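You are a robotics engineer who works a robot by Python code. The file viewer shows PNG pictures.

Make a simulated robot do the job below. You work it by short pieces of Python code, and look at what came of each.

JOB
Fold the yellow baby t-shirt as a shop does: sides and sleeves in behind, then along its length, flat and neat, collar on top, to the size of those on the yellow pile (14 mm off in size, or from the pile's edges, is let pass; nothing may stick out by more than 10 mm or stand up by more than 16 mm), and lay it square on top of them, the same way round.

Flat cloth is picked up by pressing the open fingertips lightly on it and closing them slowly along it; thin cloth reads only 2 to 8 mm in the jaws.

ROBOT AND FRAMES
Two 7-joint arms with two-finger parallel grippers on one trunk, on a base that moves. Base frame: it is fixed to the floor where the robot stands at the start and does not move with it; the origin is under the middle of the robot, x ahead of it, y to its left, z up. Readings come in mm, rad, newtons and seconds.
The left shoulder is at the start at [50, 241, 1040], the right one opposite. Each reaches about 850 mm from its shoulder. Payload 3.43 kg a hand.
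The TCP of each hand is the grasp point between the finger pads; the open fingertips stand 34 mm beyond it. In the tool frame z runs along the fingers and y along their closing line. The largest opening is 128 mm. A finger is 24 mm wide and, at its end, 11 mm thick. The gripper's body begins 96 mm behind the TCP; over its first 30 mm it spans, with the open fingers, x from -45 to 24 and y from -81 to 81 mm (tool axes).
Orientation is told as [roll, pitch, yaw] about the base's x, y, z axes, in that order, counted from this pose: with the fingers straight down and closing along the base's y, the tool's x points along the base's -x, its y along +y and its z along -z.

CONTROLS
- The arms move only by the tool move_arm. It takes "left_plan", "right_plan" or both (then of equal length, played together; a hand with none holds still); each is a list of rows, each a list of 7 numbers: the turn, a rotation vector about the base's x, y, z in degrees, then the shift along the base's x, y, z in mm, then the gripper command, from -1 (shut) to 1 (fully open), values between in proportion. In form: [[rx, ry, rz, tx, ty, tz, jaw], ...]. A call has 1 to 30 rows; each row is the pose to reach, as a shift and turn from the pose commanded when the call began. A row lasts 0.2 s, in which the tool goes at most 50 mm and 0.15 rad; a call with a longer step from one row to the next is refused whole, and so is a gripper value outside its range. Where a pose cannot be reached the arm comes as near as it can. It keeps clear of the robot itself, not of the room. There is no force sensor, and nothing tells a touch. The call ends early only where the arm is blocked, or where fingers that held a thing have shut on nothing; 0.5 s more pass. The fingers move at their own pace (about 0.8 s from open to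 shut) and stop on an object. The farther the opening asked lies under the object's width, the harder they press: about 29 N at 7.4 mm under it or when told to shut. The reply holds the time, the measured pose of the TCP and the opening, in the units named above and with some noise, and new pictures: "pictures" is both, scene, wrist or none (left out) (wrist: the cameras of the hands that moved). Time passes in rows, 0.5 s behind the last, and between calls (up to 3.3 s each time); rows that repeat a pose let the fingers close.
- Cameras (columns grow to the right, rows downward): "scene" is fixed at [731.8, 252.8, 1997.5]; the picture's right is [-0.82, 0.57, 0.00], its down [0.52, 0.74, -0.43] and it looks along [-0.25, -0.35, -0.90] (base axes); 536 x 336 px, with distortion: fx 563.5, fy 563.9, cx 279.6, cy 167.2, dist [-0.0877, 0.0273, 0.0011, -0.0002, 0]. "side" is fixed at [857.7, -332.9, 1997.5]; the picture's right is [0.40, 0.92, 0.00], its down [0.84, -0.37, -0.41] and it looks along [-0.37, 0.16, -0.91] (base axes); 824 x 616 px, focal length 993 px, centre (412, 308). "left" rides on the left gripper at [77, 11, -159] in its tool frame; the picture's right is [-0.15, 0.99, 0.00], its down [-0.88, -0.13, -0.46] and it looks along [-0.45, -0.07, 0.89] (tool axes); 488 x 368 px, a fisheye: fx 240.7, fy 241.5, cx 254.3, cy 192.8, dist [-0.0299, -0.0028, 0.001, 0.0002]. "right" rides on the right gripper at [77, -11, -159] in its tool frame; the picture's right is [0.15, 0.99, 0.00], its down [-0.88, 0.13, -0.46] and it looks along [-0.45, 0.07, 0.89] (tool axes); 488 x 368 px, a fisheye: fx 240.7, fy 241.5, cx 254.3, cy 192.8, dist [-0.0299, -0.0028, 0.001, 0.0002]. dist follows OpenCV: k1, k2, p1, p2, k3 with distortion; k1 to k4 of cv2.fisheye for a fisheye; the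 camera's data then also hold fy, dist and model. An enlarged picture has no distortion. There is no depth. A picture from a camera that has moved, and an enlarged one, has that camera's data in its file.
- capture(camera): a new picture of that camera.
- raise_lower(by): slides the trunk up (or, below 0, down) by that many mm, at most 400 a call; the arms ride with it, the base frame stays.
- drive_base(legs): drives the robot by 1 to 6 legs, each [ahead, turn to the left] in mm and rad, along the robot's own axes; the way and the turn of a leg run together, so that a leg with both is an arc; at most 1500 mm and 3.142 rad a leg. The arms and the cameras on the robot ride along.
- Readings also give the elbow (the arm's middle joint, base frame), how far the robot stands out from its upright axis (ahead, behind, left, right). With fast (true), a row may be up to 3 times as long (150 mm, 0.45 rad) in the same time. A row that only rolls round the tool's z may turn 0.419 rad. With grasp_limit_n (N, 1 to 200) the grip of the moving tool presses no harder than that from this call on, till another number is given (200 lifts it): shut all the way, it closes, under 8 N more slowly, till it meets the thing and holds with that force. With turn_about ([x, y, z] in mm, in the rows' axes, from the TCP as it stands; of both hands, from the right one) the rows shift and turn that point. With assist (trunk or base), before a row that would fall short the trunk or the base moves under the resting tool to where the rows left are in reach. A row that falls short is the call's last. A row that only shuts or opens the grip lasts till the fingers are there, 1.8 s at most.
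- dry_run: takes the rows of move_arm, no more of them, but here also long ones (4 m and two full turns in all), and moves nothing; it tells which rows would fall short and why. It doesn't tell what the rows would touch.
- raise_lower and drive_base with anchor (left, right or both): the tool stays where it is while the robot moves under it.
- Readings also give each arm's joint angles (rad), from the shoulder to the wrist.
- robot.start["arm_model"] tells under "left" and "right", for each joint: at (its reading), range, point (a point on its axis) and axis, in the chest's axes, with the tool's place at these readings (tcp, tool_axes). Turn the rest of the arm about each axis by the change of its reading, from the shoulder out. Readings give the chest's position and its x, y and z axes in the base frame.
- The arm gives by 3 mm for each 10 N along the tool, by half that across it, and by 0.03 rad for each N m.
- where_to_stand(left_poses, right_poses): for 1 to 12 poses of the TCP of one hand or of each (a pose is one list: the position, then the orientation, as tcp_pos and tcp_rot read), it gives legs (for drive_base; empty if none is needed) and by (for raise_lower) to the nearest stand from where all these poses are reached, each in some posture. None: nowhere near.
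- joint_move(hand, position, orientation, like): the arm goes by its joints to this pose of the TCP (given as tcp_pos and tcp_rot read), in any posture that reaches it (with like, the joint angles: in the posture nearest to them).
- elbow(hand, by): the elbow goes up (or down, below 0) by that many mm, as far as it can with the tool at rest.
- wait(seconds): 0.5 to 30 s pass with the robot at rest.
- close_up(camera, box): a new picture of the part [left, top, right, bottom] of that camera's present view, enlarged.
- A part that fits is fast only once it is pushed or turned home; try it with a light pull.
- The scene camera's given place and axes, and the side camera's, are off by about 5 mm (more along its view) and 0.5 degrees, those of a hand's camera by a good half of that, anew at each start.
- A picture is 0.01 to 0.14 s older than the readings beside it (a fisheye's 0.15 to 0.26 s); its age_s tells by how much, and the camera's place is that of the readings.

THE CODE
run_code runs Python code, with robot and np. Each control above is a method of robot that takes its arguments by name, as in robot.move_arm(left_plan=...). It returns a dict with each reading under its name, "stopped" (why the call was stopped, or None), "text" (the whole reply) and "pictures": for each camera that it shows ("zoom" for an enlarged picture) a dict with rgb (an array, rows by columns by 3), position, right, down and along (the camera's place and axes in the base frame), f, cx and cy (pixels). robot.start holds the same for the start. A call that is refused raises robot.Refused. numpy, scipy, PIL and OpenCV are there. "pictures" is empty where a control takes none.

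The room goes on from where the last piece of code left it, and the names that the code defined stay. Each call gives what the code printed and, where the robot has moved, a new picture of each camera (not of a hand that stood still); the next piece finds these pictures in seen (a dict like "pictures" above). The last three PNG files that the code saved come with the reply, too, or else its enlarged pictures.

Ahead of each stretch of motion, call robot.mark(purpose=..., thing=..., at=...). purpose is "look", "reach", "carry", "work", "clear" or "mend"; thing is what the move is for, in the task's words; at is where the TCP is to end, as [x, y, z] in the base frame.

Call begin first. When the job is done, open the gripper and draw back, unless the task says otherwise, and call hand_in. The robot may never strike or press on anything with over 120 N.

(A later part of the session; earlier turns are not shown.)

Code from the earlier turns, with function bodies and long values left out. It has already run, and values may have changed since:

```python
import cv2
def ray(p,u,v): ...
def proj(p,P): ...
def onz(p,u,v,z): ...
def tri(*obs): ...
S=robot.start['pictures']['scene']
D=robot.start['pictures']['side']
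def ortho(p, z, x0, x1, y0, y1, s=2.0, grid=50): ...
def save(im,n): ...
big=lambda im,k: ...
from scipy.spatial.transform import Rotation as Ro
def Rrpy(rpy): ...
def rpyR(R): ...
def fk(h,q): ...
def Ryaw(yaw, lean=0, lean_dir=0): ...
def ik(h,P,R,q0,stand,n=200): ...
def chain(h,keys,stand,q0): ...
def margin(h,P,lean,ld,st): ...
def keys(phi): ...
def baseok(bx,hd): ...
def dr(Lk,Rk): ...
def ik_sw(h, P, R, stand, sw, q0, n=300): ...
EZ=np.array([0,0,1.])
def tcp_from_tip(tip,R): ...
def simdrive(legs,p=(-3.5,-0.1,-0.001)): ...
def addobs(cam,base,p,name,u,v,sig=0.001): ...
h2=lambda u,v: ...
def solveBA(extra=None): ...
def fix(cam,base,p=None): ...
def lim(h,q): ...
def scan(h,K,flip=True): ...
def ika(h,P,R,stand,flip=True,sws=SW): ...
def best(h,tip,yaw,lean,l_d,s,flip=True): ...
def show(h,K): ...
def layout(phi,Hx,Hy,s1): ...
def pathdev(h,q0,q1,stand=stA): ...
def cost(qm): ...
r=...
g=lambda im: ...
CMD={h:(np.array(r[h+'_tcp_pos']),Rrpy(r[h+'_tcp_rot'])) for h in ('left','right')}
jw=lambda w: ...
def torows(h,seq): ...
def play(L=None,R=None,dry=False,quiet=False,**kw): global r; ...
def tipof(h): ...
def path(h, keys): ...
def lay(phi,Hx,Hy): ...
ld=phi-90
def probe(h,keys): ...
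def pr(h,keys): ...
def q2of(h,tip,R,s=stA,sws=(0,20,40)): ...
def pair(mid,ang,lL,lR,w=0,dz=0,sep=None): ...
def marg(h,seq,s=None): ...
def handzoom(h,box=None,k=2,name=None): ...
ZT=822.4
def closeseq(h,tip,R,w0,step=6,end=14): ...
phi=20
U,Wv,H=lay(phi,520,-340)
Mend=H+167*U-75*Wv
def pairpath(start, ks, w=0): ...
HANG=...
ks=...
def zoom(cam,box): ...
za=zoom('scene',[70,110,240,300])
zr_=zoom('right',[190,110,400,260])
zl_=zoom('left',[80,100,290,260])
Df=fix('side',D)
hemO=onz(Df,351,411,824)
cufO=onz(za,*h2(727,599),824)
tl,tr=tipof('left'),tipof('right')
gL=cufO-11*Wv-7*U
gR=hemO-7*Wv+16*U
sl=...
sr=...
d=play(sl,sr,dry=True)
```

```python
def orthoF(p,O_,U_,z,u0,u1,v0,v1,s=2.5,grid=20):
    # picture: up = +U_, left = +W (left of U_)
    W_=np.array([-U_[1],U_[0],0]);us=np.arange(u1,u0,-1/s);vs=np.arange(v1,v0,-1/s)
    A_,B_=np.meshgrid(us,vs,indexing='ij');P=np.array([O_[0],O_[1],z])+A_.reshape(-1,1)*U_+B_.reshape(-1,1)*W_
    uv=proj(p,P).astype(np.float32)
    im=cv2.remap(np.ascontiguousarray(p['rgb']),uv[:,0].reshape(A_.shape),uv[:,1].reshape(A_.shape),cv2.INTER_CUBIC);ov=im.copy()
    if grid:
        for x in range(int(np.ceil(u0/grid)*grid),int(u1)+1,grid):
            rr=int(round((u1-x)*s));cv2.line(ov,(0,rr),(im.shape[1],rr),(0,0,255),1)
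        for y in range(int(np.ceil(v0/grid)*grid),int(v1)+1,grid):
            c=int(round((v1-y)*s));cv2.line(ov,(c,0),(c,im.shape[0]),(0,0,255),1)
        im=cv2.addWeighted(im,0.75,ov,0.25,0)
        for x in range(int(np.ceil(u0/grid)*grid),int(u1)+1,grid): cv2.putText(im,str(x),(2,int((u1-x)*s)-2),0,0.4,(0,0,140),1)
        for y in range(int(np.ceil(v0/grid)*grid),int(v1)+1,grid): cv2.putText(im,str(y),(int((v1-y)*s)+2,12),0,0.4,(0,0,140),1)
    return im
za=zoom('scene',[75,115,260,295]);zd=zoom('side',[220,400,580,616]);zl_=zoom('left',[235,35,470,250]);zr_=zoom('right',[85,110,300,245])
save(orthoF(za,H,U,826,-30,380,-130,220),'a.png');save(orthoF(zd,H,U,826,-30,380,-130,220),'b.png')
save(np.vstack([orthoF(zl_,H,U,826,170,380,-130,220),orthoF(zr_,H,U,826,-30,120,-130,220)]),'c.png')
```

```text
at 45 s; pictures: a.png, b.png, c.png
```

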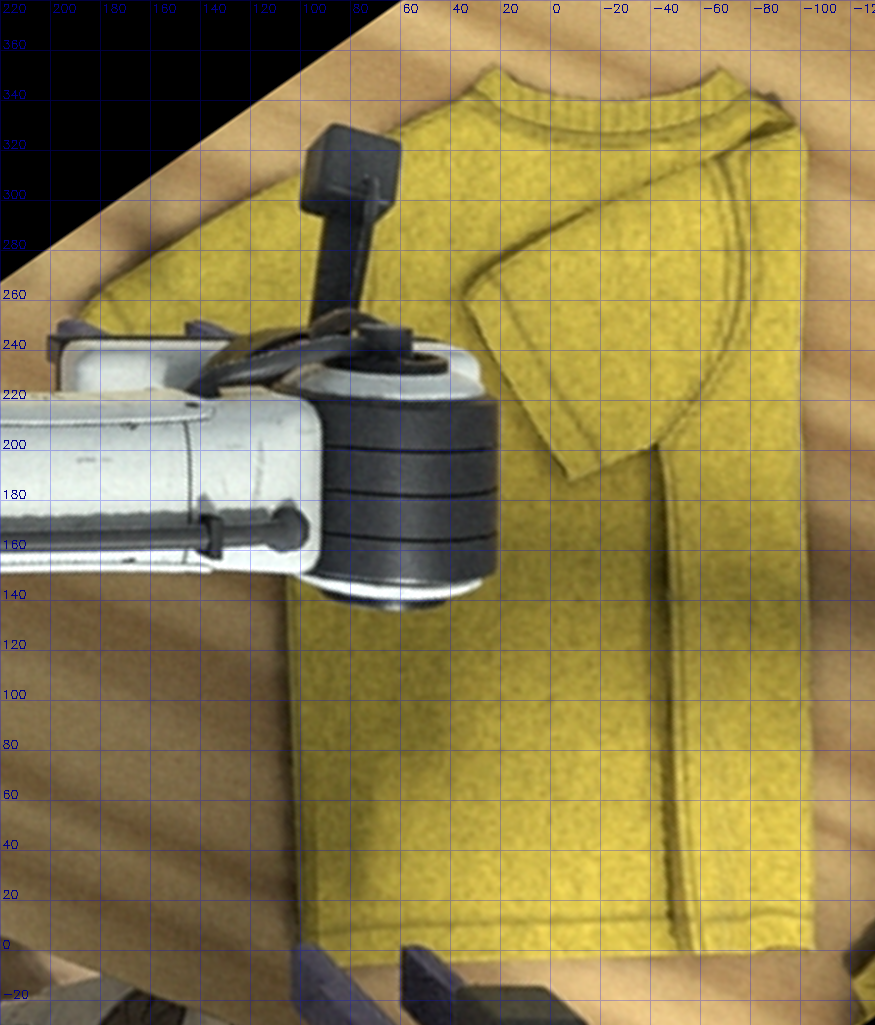

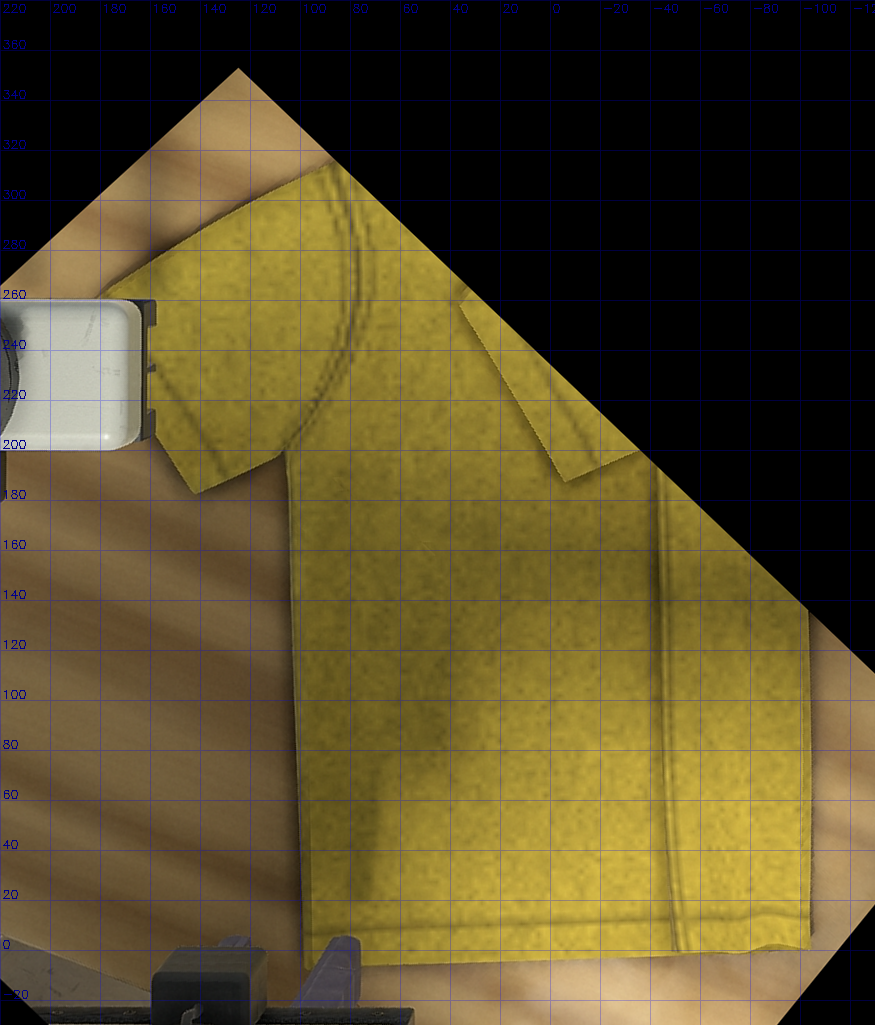

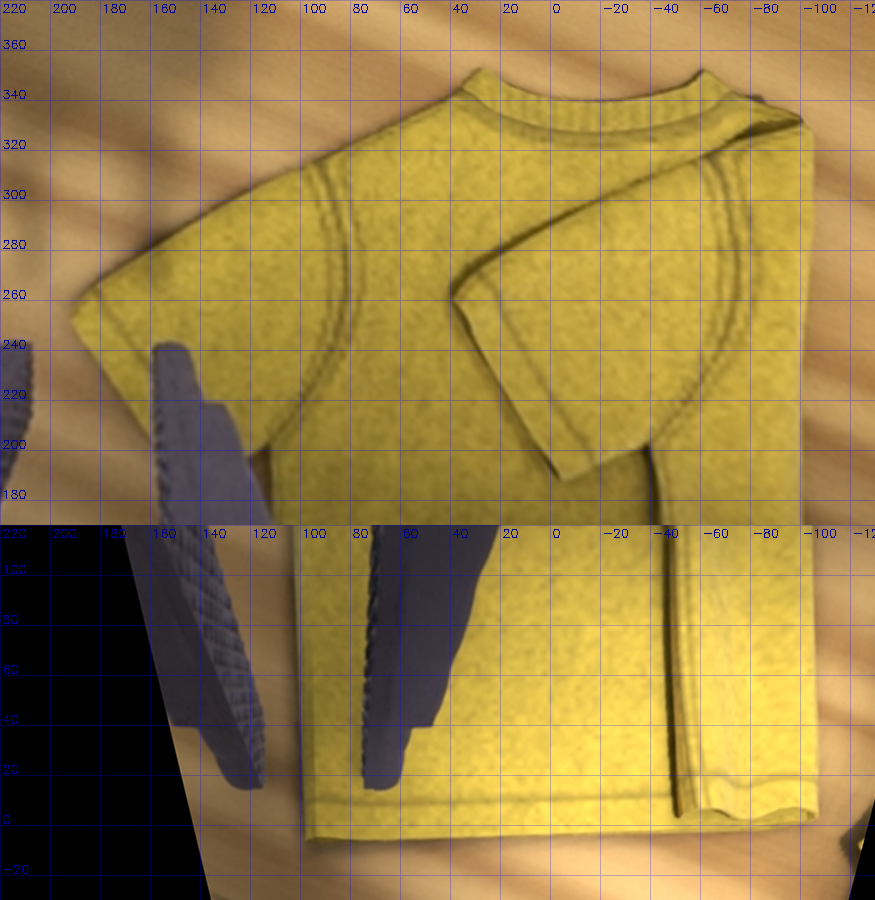

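```python
H[2]=ZT
def sp(u,v,h=0): return H+u*U+v*Wv+h*EZ
RL=Ryaw(phi-180+1,1.5,phi+90);RR=Ryaw(phi+1,1.5,phi+90)
robot.mark(purpose='reach',thing='yellow baby t-shirt, other sleeve and hem corner',at=[float(x) for x in sp(250,179,34)])
sl=path('left',[(3,sp(250,179,10),RL,36),(5,sp(250,179,-3.3),RL,36)]);sr=path('right',[(3,sp(9,92,10),RR,30),(5,sp(9,92,-3.3),RR,30)])
play(sl,sr)
def sweep(inner,dirv,R,ws):
    # inner: point on the inner pad's face; dirv: from the inner to the outer finger
    return [(np.array(inner)+np.array(dirv)*max(w,5)/2-34*R[:,2],R,float(w)) for w in ws]
robot.mark(purpose='work',thing='yellow baby t-shirt, pinch sleeve and hem corner',at=[float(x) for x in sp(250,163.5,34)])
play(sweep(sp(250,161,-3.3),Wv,RL,[32.5,29,25.5,22,18.5,15,0,0]),sweep(sp(9,77,-3.3),Wv,RR,[30,30,26.5,23,19,15,0,0]))
zl_=handzoom('left');zr_=handzoom('right')
```

```text
left cmd [693.4 -85.5 853.1] meas-cmd [-0.1  0.1  2.7] ang 0.5 width 36.2 [1.93, 1.21, -2.13, 2.12, 1.57, -1.29, -1.54]
right cmd [ 496.7 -249.6  853.1] meas-cmd [0.4 0.7 2.7] ang 0.3 width 29.8 [2.02, -0.24, -1.97, 1.89, 1.88, -1.02, 1.21]
t 46.7 stopped None chest [229.7, -240.6, 1130.7]
left cmd [ 698.7 -100.   853.1] meas-cmd [ 0.2 -0.7  3.3] ang 0.3 width 2.5 [1.92, 1.15, -2.11, 2.09, 1.58, -1.28, -1.51]
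right cmd [ 501.  -261.4  853.1] meas-cmd [-0.1  2.3  3.2] ang 0.4 width 5.0 [2.03, -0.2, -1.98, 1.91, 1.88, -1.0, 1.19]
t 48.9 stopped None chest [229.9, -240.6, 1129.4]
at 49 s; pictures: scene, right, left, side, left_z.png, right_z.png
```

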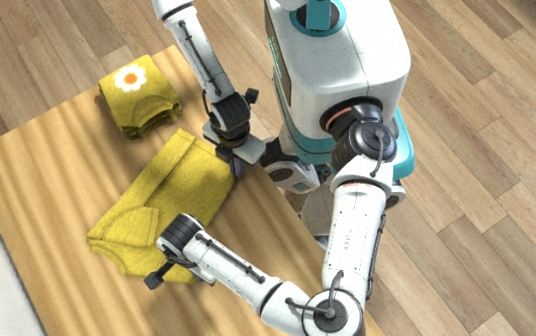

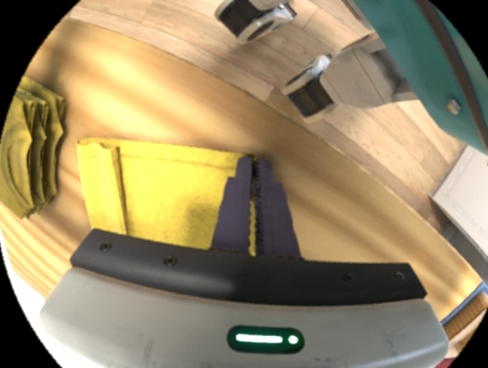

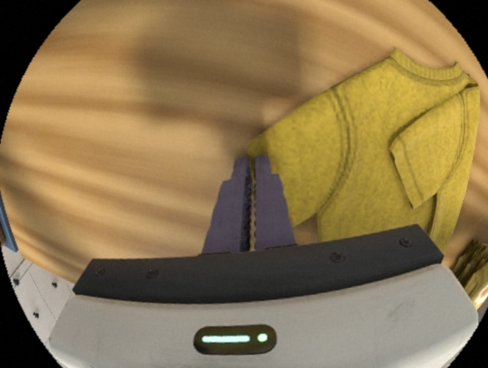

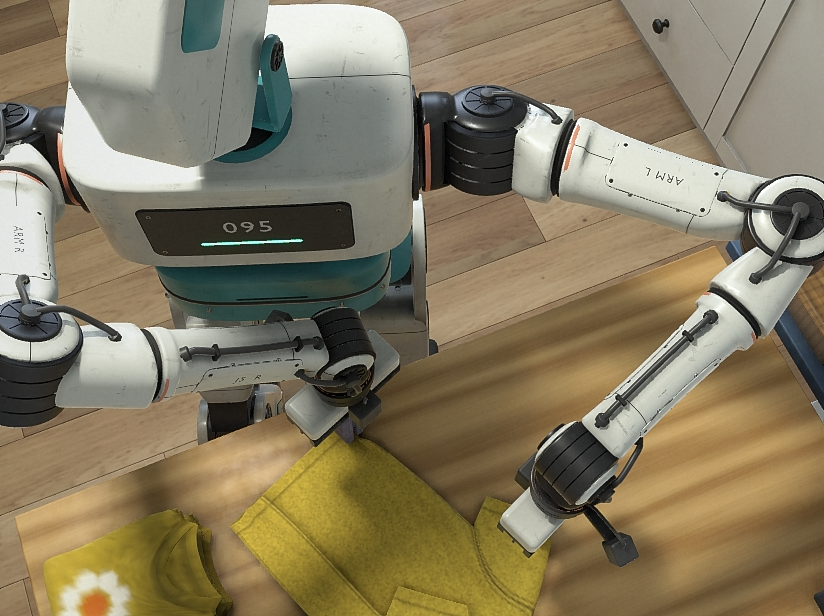

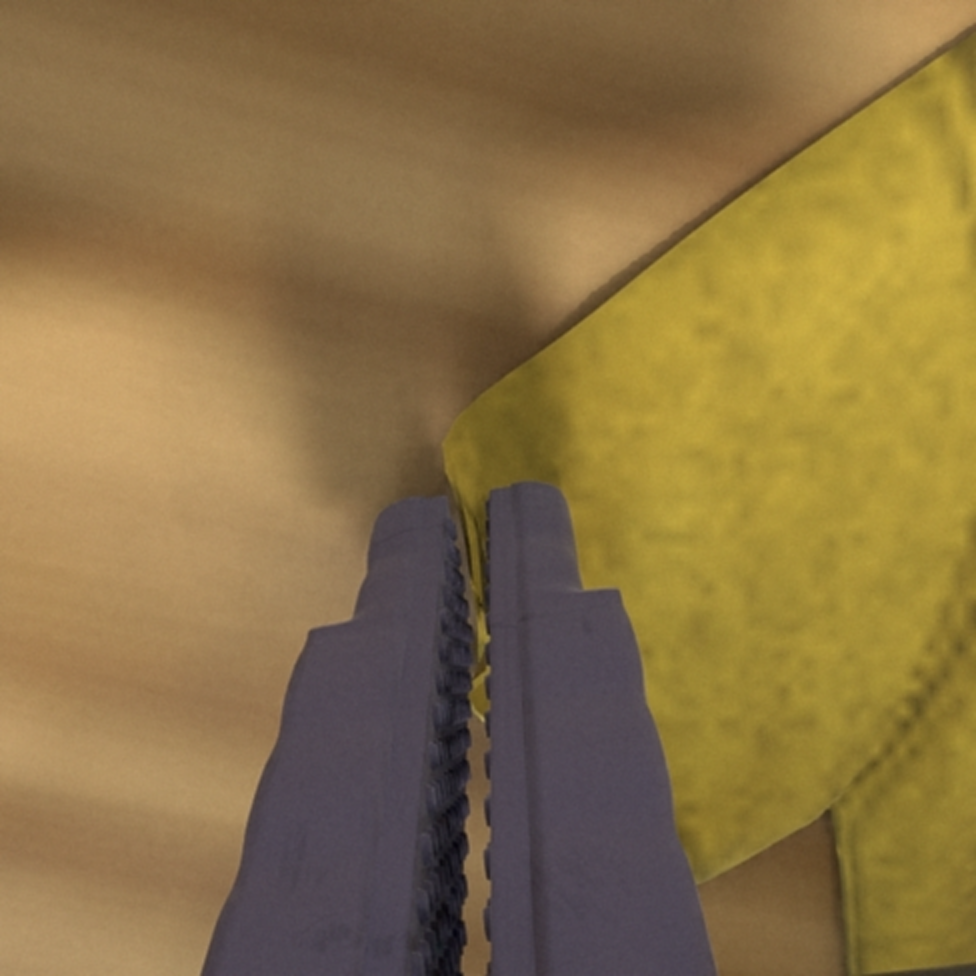

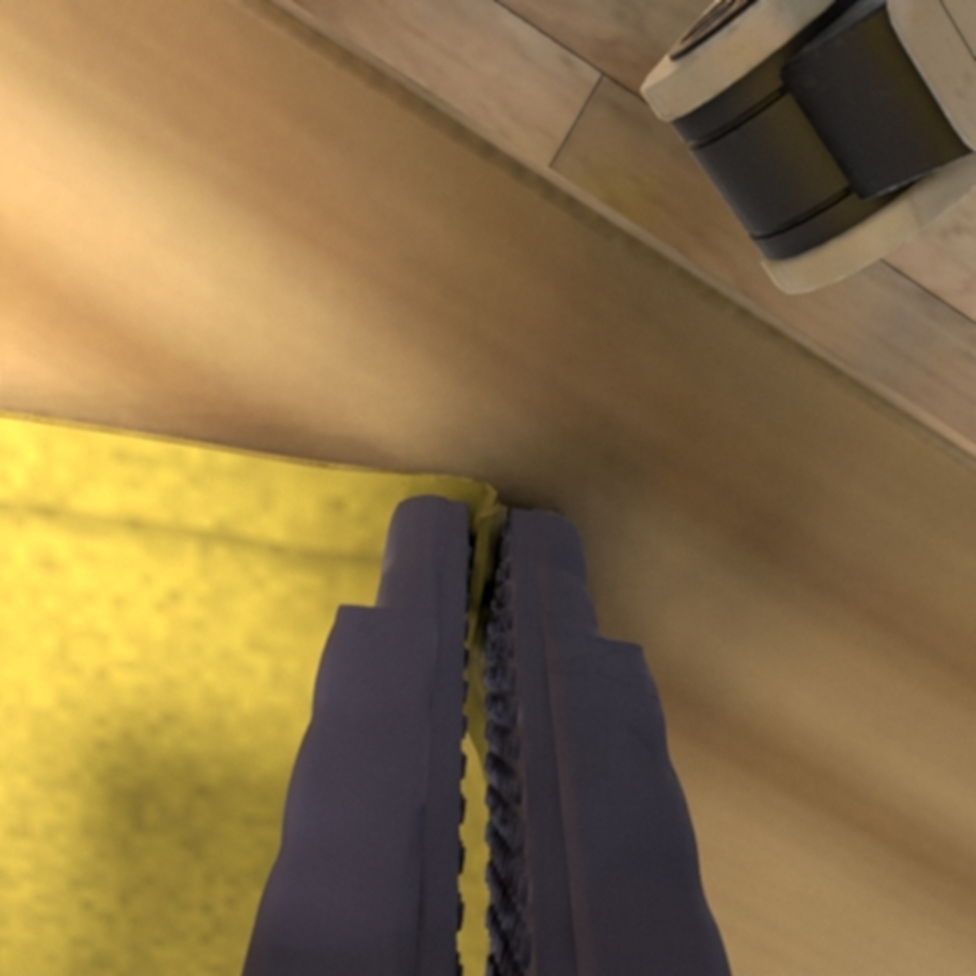

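```python
za=zoom('scene',[75,115,260,295]);zd=zoom('side',[220,400,580,616])
save(np.hstack([orthoF(za,H,U,827,-30,380,-130,140,s=2),orthoF(zd,H,U,827,-30,380,-130,140,s=2)]),'a.png')
```

```text
at 49 s; pictures: a.png
```

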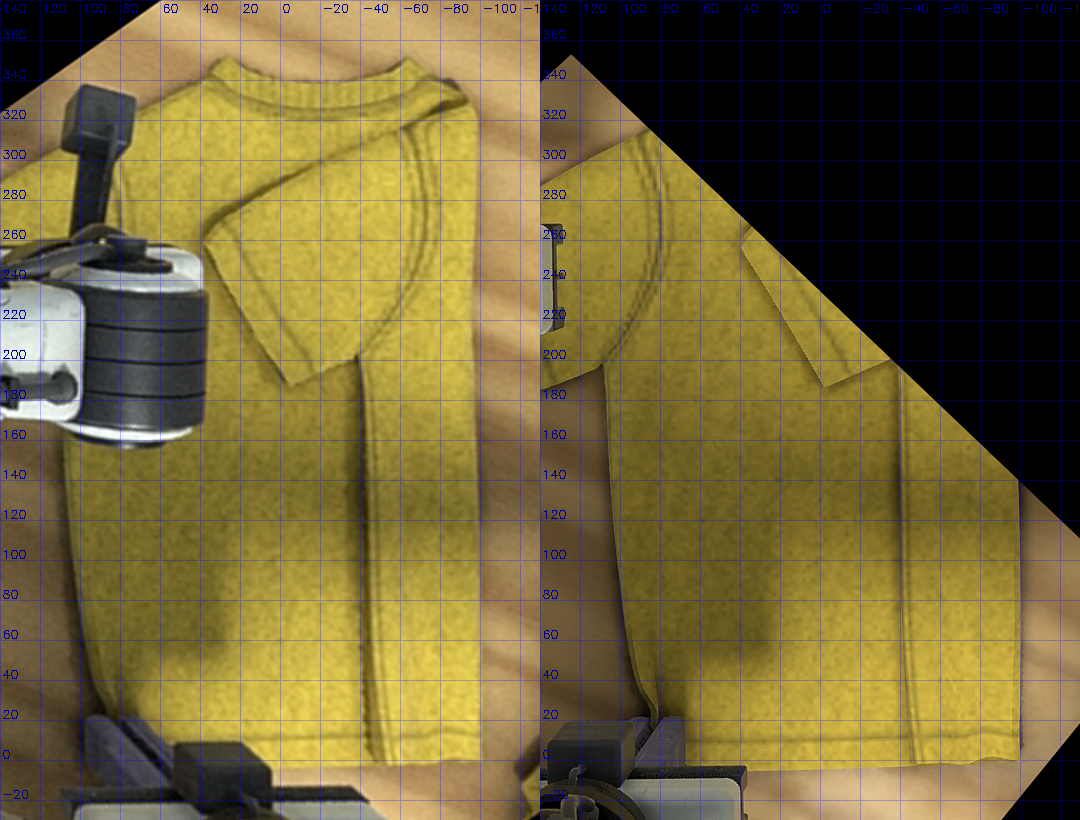

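```python
def arc(u0,u1,v0,v1,hmax,h1,yaw,l1,N=18,h0=-3):
    out=[]
    for i in range(1,N+1):
        s=i/N;s=s*s*(3-2*s)*0.5+0.5*s;th=np.pi*s
        v=(v0+v1)/2+(v0-v1)/2*np.cos(th);h=hmax*np.sin(th)*(1-0.0*s)+h0*(1-s)+h1*s
        R=Ryaw(yaw,-1.5+(l1+1.5)*s**1.5,ld);out.append((sp(u0+(u1-u0)*s,v,h)-34*R[:,2],R,0))
    return out
sl=arc(250,253.5,163.5,-57,90,16,phi-180+1,24);sr=arc(9,10,79.5,16,24,12,phi+1,30)
print(marg('left',sl[::2]+sl[-1:]));print(marg('right',sr[::2]));d=play(sl,sr,dry=True)
if 'every row' in d['text']:
    robot.mark(purpose='work',thing='yellow baby t-shirt, second side in behind',at=[float(x) for x in sl[-1][0]])
    play(sl,sr);zl_=handzoom('left',[90,90,340,260]);zr_=handzoom('right',[90,90,340,260])
```

```text
0.42/4 0.44/4 0.51/4 0.51/6 0.48/6 0.46/3 0.41/3 0.35/2 0.26/4 0.20/4
0.22/2 0.24/2 0.29/2 0.37/2 0.46/2 0.54/4 0.55/4 0.57/4 0.60/4
DRY: every row is in reach
left cmd [ 782.4 -319.9  869.5] meas-cmd [-0.1  0.3  0.1] ang 0.2 width 2.2 [1.64, -0.04, -2.02, 0.67, 1.88, -1.76, -1.77]
right cmd [ 529.7 -337.5  863.8] meas-cmd [ 0.3 -0.1 -0.1] ang 0.2 width 2.5 [1.71, 0.43, -1.93, 1.91, 2.08, -0.93, 0.49]
t 53.2 stopped None chest [230.6, -240.6, 1130.0]
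at 53 s; pictures: scene, right, left, side, left_z.png, right_z.png
```

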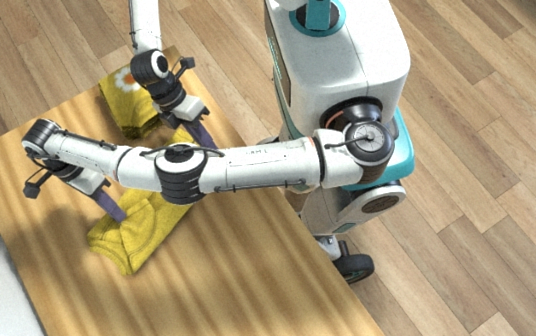

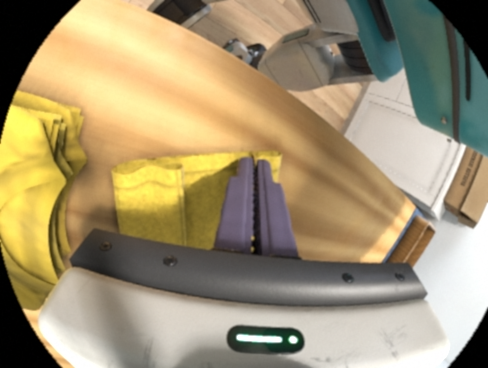

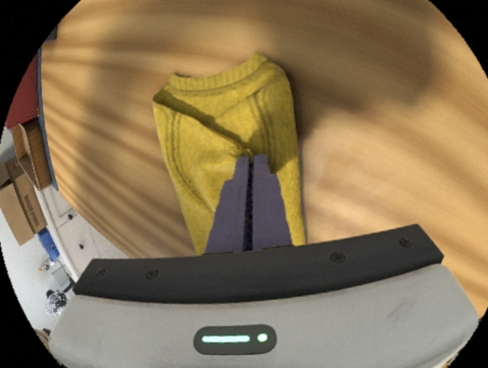

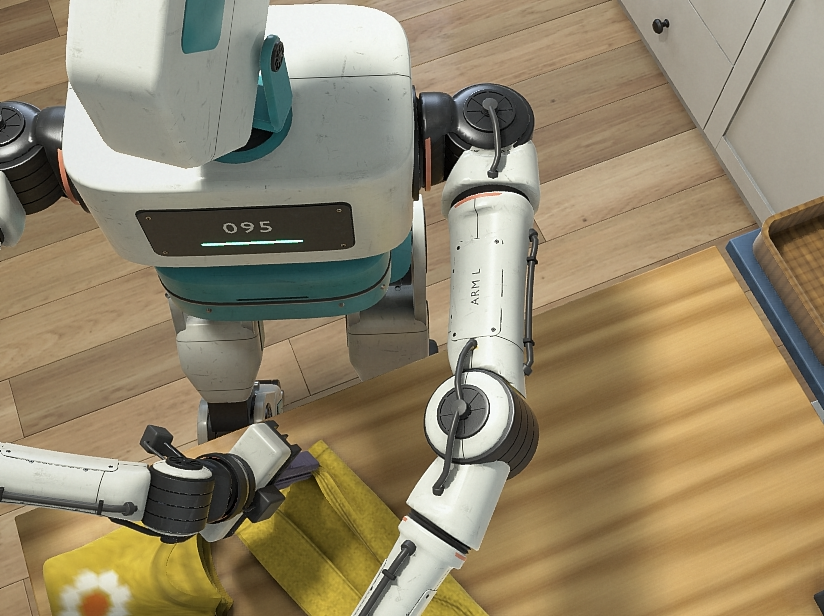

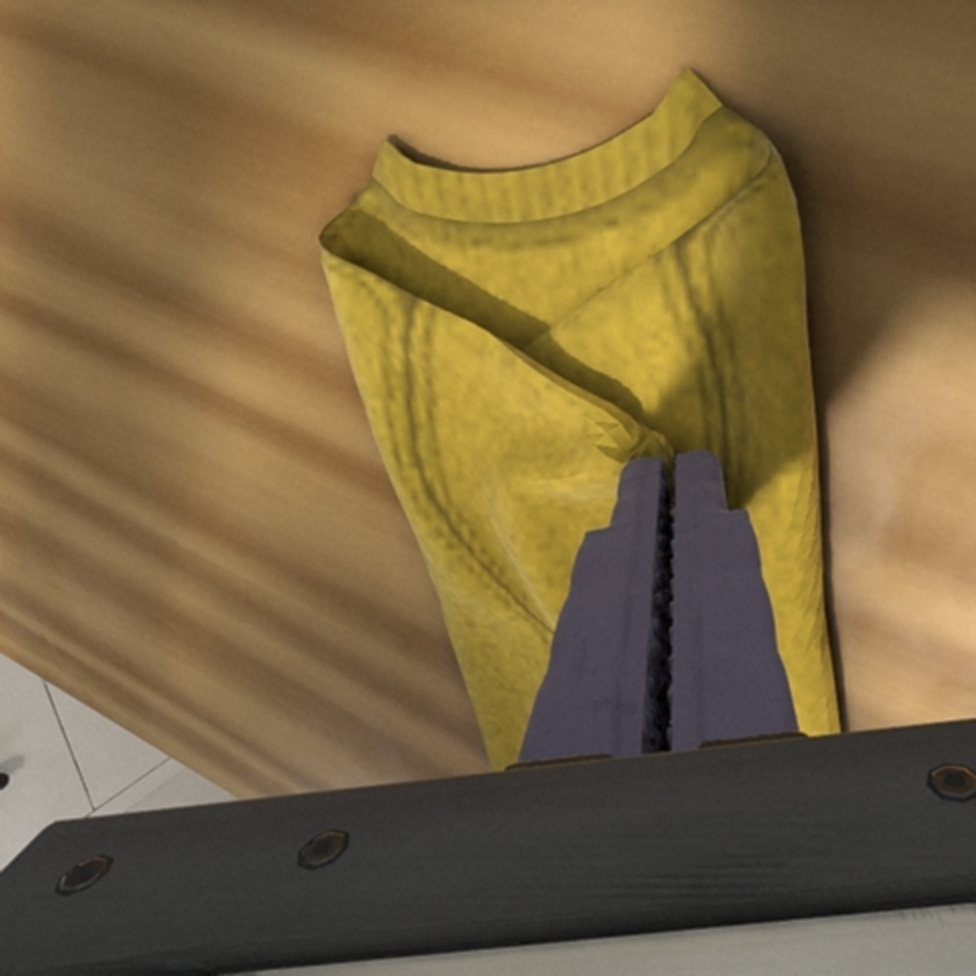

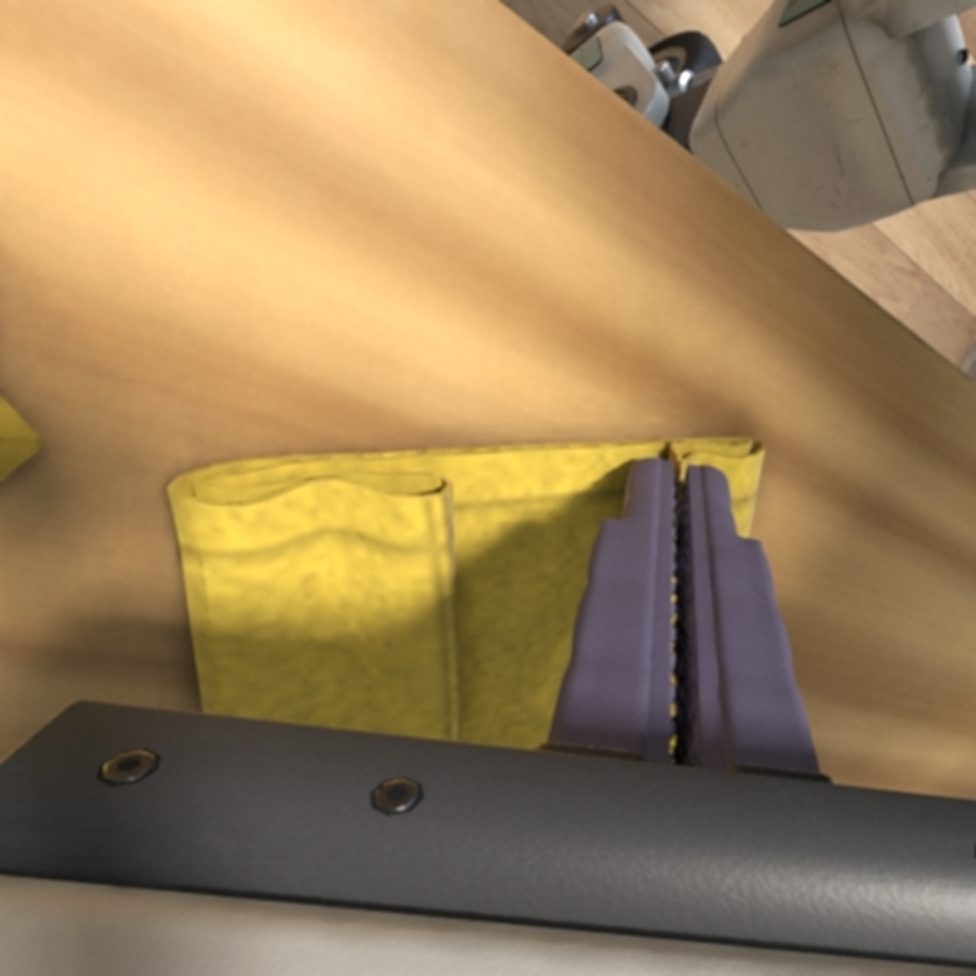

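```python
za=zoom('scene',[75,115,260,295]);zd=zoom('side',[220,400,580,616]);zl_=zoom('left',[130,40,330,255]);zr_=zoom('right',[100,130,300,255])
im=np.hstack([orthoF(za,H,U,828,-30,380,-130,100,s=2),orthoF(zd,H,U,828,-30,380,-130,100,s=2),np.vstack([orthoF(zl_,H,U,828,120,380,-130,100,s=2),orthoF(zr_,H,U,828,-30,120,-130,100,s=2)])])
save(im,'a.png');save(big(za['rgb'],2),'b.png');save(zd['rgb'],'c.png')
```

```text
at 53 s; pictures: a.png, b.png, c.png
```

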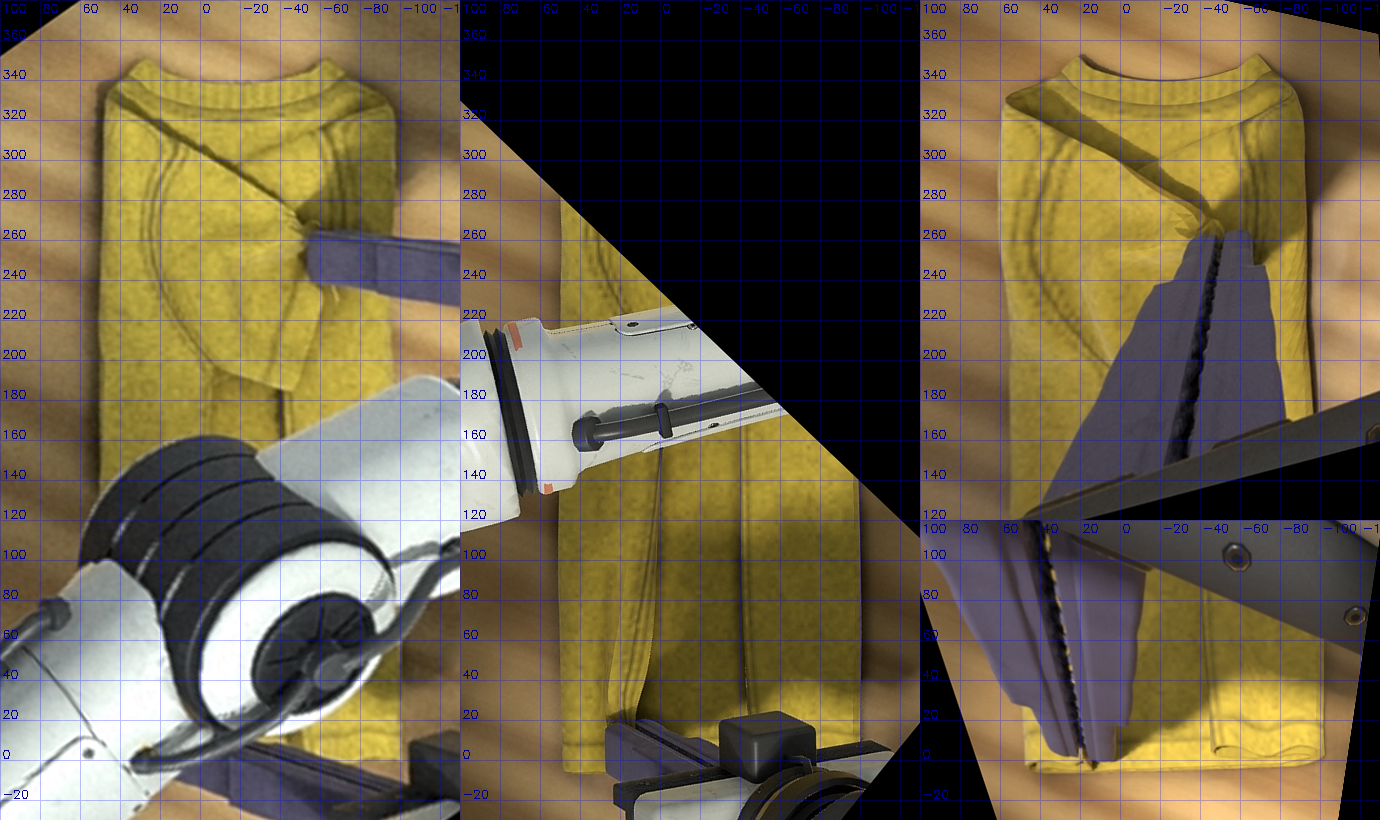

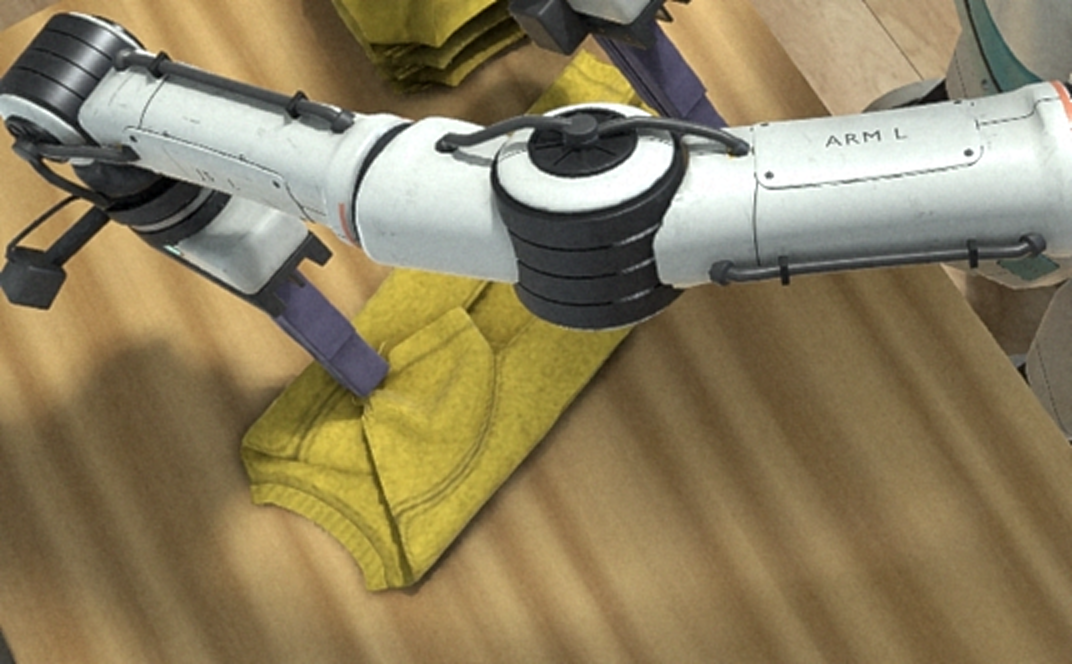

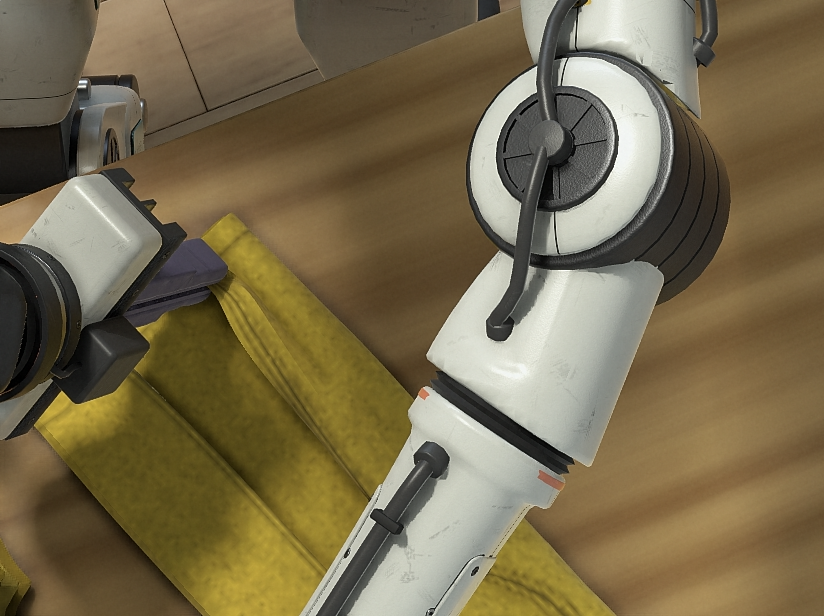

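```python
def Rside(h,ang,lean=0,splay=3):
    # closing along heading ang, camera outward; lean>0 tips the hand toward ang+180
    u=np.array([np.cos(np.radians(ang)),np.sin(np.radians(ang)),0]);sg=1 if h=='left' else -1
    R=Ryaw(ang-90*sg,splay,ang+90*sg);w=np.array([-u[1],u[0],0])
    return Ro.from_rotvec(-w*np.radians(lean)).as_matrix()@R
def mg(h,tip,R,s):
    Q,M,D0,El=ika(h,tcp_from_tip(tip,R),R,s);m=M.min(1);i=m.argmax();return '%5.2f/%d'%(m[i],M[i].argmin()+1)
vc=-24.5
for hd in (-21,-10,-5,0,5,10):
    s=(230,-241,hd,1130);out=[]
    for h,sg in (('left',1),('right',-1)):
        for u,hh,l in ((328,0,0),(328,50,0),(175,110,8),(50,18,15),(160,0,0)): out.append(mg(h,sp(u,vc+58*sg,hh),Rside(h,phi,l),s))
        out.append('|')
    print(hd,*out)
for hd in (-21,-30,-35,-40,-45):
    s=(230,-241,hd,1130);out=[]
    for h,sg in (('left',1),('right',-1)):
        for y,z,l in ((-430,1045,-10),(-530,960,-10),(-605,895,0),(-605,895,-12)): out.append(mg(h,(588+52*sg,y,z),Rside(h,-90,l),s))
        out.append('|')
    print(hd,*out)
```

```text
-21  0.67/6  0.63/3  0.47/4  0.25/4  0.50/4 | -0.82/4 -0.81/4  0.36/2  0.45/4  0.30/2 |
-10  0.70/3  0.62/3  0.65/4  0.40/4  0.69/3 | -0.37/4 -0.36/4  0.63/2  0.28/4  0.58/6 |
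-5  0.56/2  0.56/6  0.59/2  0.35/2  0.61/2 | -0.16/4 -0.15/4  0.68/3  0.20/4  0.69/2 |
0  0.40/2  0.41/2  0.49/2  0.28/2  0.51/2 |  0.05/4  0.06/4  0.67/6  0.12/4  0.67/3 |
5  0.22/2  0.23/2  0.39/2  0.20/2  0.40/2 |  0.26/4  0.28/4  0.66/4  0.04/4  0.67/6 |
10 -0.01/2 -0.00/2  0.28/2  0.13/2  0.28/2 |  0.48/4  0.49/4  0.57/4 -0.03/4  0.65/4 |
-21  0.16/2 -0.31/2 -0.34/2 -0.82/4 |  0.57/4  0.49/4  0.48/4  0.57/4 |
-30  0.32/6  0.04/2 -0.15/2 -0.48/4 |  0.59/5  0.64/4  0.64/4  0.66/6 |
-35  0.39/6  0.21/2  0.09/2 -0.28/4 |  0.59/2  0.69/6  0.63/6  0.68/3 |
-40  0.38/6  0.33/2  0.27/2 -0.09/2 |  0.49/2  0.68/6  0.66/3  0.69/6 |
-45  0.37/6  0.44/6  0.43/2  0.13/4 |  0.39/2  0.57/2  0.61/2  0.66/2 |
at 53 s; pictures: none, as the robot has not moved
```

```python
B0=np.array([229.2,-243.1,0]);dth=24.0;Rb=Ro.from_euler('z',-dth,degrees=True).as_matrix()
pre=lambda p:Rb@(np.array(p)-B0)+B0
tl,tr=tipof('left'),tipof('right')
hl,hr=pre(sp(300,vc+80,105)),pre(sp(290,vc-80,105));print(hl,hr)
sl=path('left',[(1,tl,CMD['left'][1],24),(4,tl+45*EZ-4*Wv,Ryaw(phi-178,18,ld),34),(14,hl,Rb@Rside('left',phi),62)])
sr=path('right',[(1,tr,CMD['right'][1],22),(4,tr+45*EZ-4*Wv,Ryaw(phi+2,22,ld),32),(8,(tr*0.62+hr*0.38)*[1,1,0]+[0,0,ZT+100],Ryaw(phi+25,12,ld),45),(14,hr,Rb@Rside('right',phi),62)])
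sl[0]=(CMD['left'][0],CMD['left'][1],24);sr[0]=(CMD['right'][0],CMD['right'][1],22)
print(marg('left',sl[::2]+sl[-1:]));print(marg('right',sr[::2]+sr[-1:]));d=play(sl,sr,dry=True)
def sync(r_):
    for h in ('left','right'): CMD[h]=(np.array(r_[h+'_tcp_pos']),Rrpy(r_[h+'_tcp_rot']))
    c=r_['chest position'];return (c[0],c[1],np.degrees(r_['robot x, y, heading'][2]),c[2])
if 'every row' in d['text']:
    robot.mark(purpose='clear',thing='yellow baby t-shirt, second fold',at=[float(x) for x in sl[3][0]])
    play(sl[:4],sr[:4])
```

```text
[ 758.6 -415.5  927.4] [ 737.5 -574.4  927.4]
0.20/4 0.31/6 0.35/2 0.39/6 0.42/2 0.45/6 0.44/2 0.43/6
0.61/4 0.57/4 0.59/4 0.69/2 0.66/6 0.59/3 0.57/6 0.50/4
DRY: every row is in reach
left cmd [ 782.7 -320.5  915.7] meas-cmd [-0.3  0.2  0.6] ang 0.2 width 34.2 [1.78, 0.08, -2.0, 0.88, 1.95, -1.7, -1.68]
right cmd [ 529.6 -337.3  910.9] meas-cmd [ 0.2 -0.7  0.1] ang 0.1 width 32.2 [1.88, 0.38, -1.9, 1.96, 2.08, -1.02, 0.63]
t 54.9 stopped None chest [230.5, -240.8, 1130.0]
at 55 s; pictures: scene, right, left, side
```

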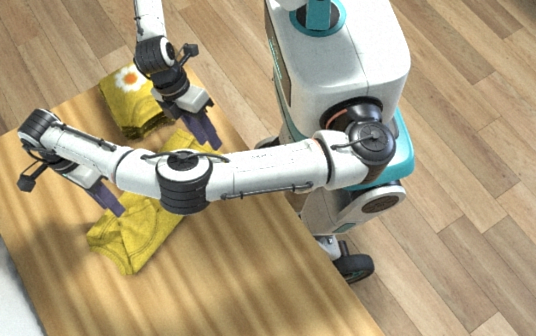

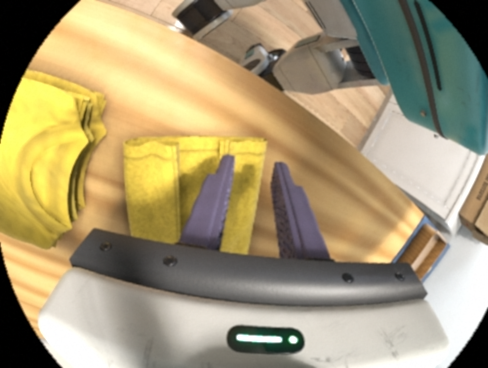

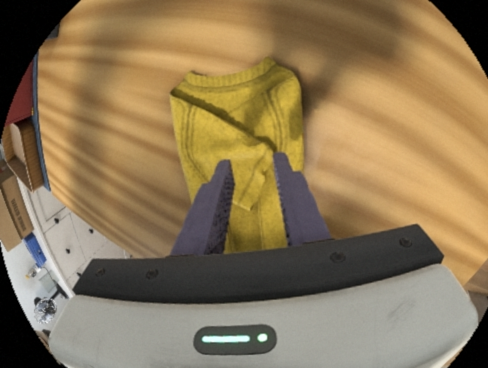

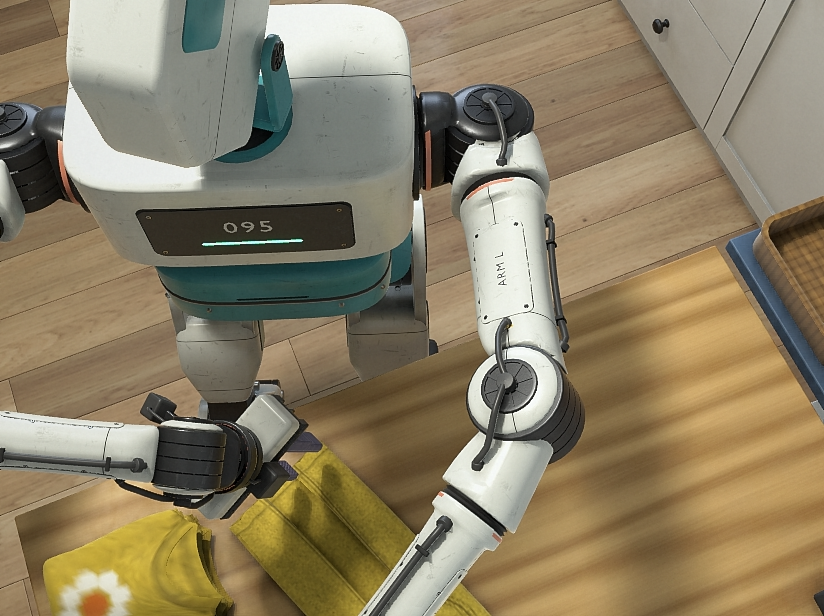

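```python
za=zoom('scene',[75,190,190,285]);zl_=zoom('left',[150,45,320,240]);zr_=zoom('right',[110,120,290,250])
save(big(za['rgb'],2),'a.png');save(big(zl_['rgb'],2),'b.png');save(big(zr_['rgb'],2),'c.png')
```

```text
at 55 s; pictures: a.png, b.png, c.png
```

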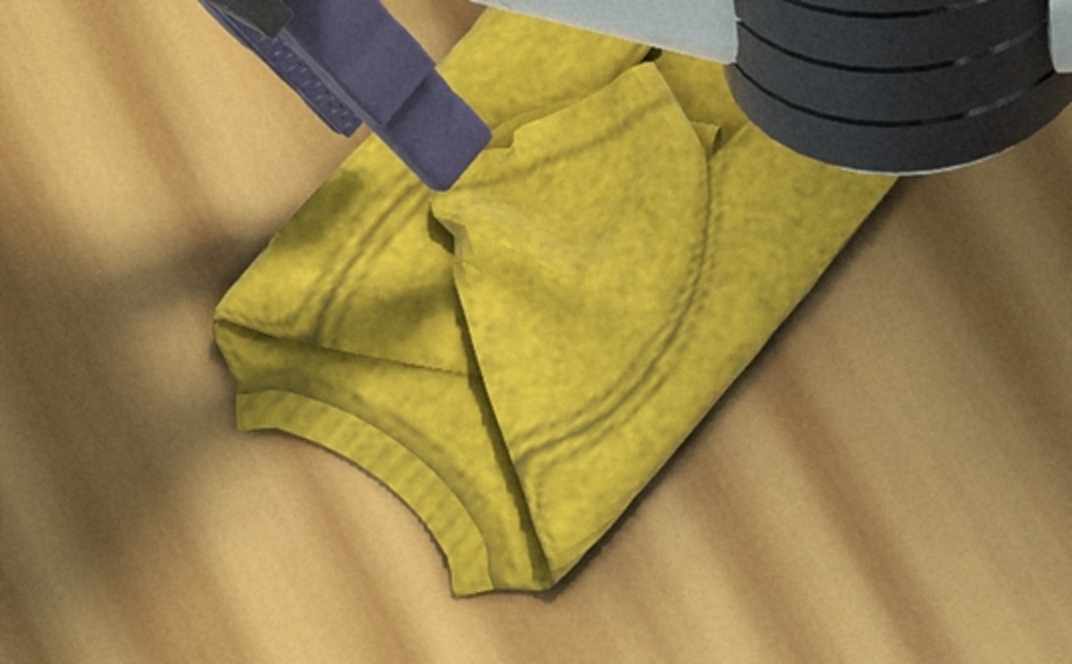

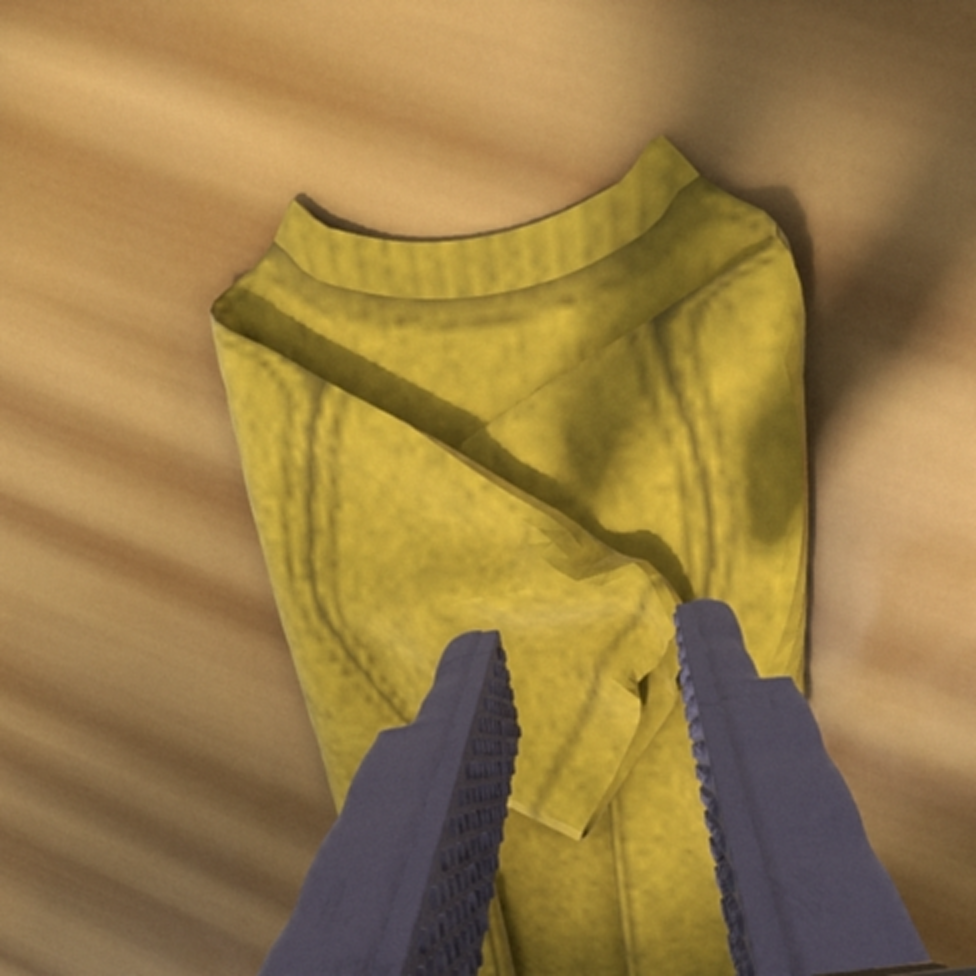

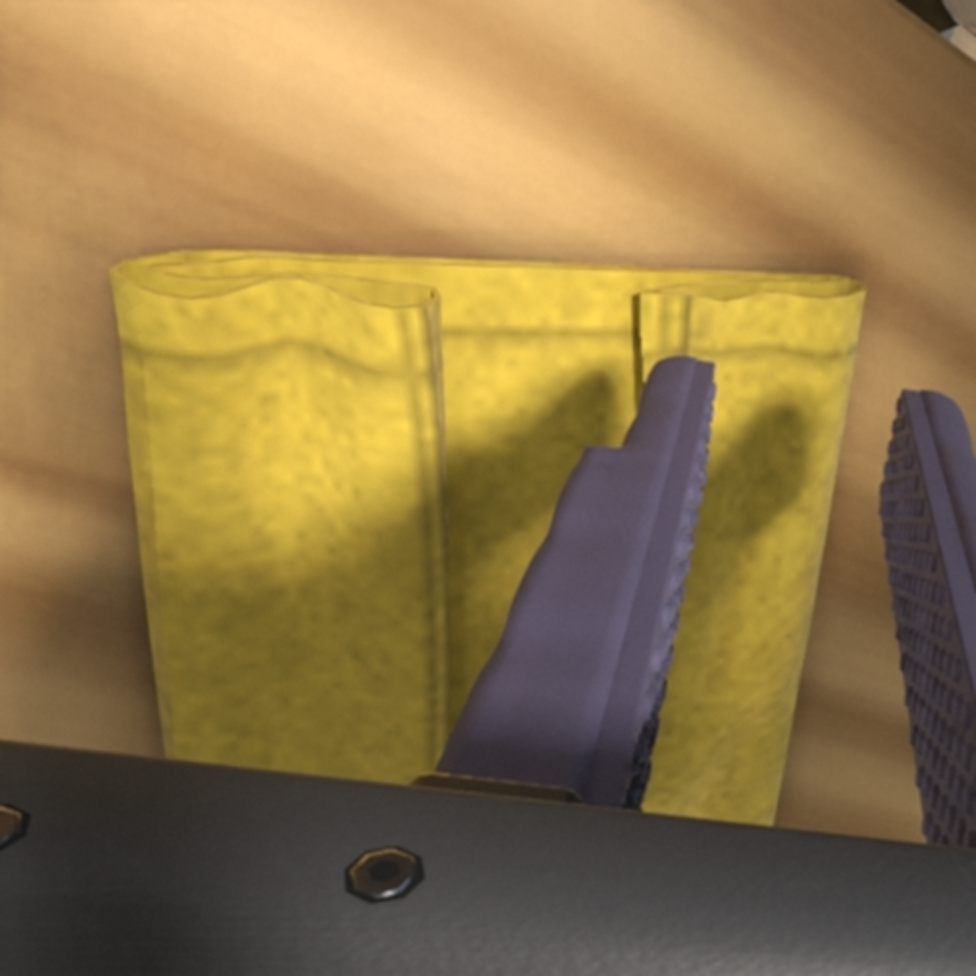

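```python
robot.mark(purpose='reach',thing='yellow baby t-shirt, shoulders',at=[float(x) for x in sp(328,vc+58,34)])
play(sl[4:],sr[4:])
za=zoom('scene',[75,115,260,295]);save(orthoF(za,H,U,828,-30,380,-130,100,s=2.5),'a.png')
if not r['stopped']:
    r=robot.drive_base(legs=[[0,float(np.radians(dth))]]);print(r['text']);stB=sync(r);print(stB)
```

```text
left cmd [ 758.7 -413.7  961.4] meas-cmd [ 0.2  0.3 -0.3] ang 0.2 width 62.5 [1.91, 0.1, -1.97, 1.07, 2.07, -1.39, -0.41]
right cmd [ 737.3 -576.2  961.4] meas-cmd [-0.3  0.1 -0.4] ang 0.2 width 62.5 [1.8, 0.29, -1.82, 0.96, 1.91, -1.54, -1.22]
t 57.7 stopped None chest [230.6, -240.6, 1129.9]
time: 59.7
left_tcp_pos: [783.3, -181.8, 960.9]
left_tcp_rot: [-0.002, -0.054, -1.218]
left_width: 62.5
left_joint angles: [1.911, 0.105, -1.965, 1.072, 2.065, -1.393, -0.414]
left_elbow: [560.0, 34.0, 1226.0]
right_tcp_pos: [829.9, -339.0, 961.1]
right_tcp_rot: [0.0, -0.056, 1.927]
right_width: 62.5
right_joint angles: [1.805, 0.29, -1.813, 0.965, 1.906, -1.538, -1.225]
right_elbow: [593.0, -531.0, 1195.0]
trunk travel left (down, up): [-301.0, 100.0]
robot x, y, heading: [232.4, -241.8, 0.058]
stands out: [660.0, 280.0, 330.0, 380.0]
chest position: [230.6, -240.4, 1129.9]
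chest axes: [[0.9984, 0.057, 0.0], [-0.057, 0.9984, -0.0002], [0.0, 0.0002, 1.0]]
(230.6, -240.4, np.float64(3.323155211758775), 1129.9)
at 60 s; pictures: scene, right, left, side, a.png
```

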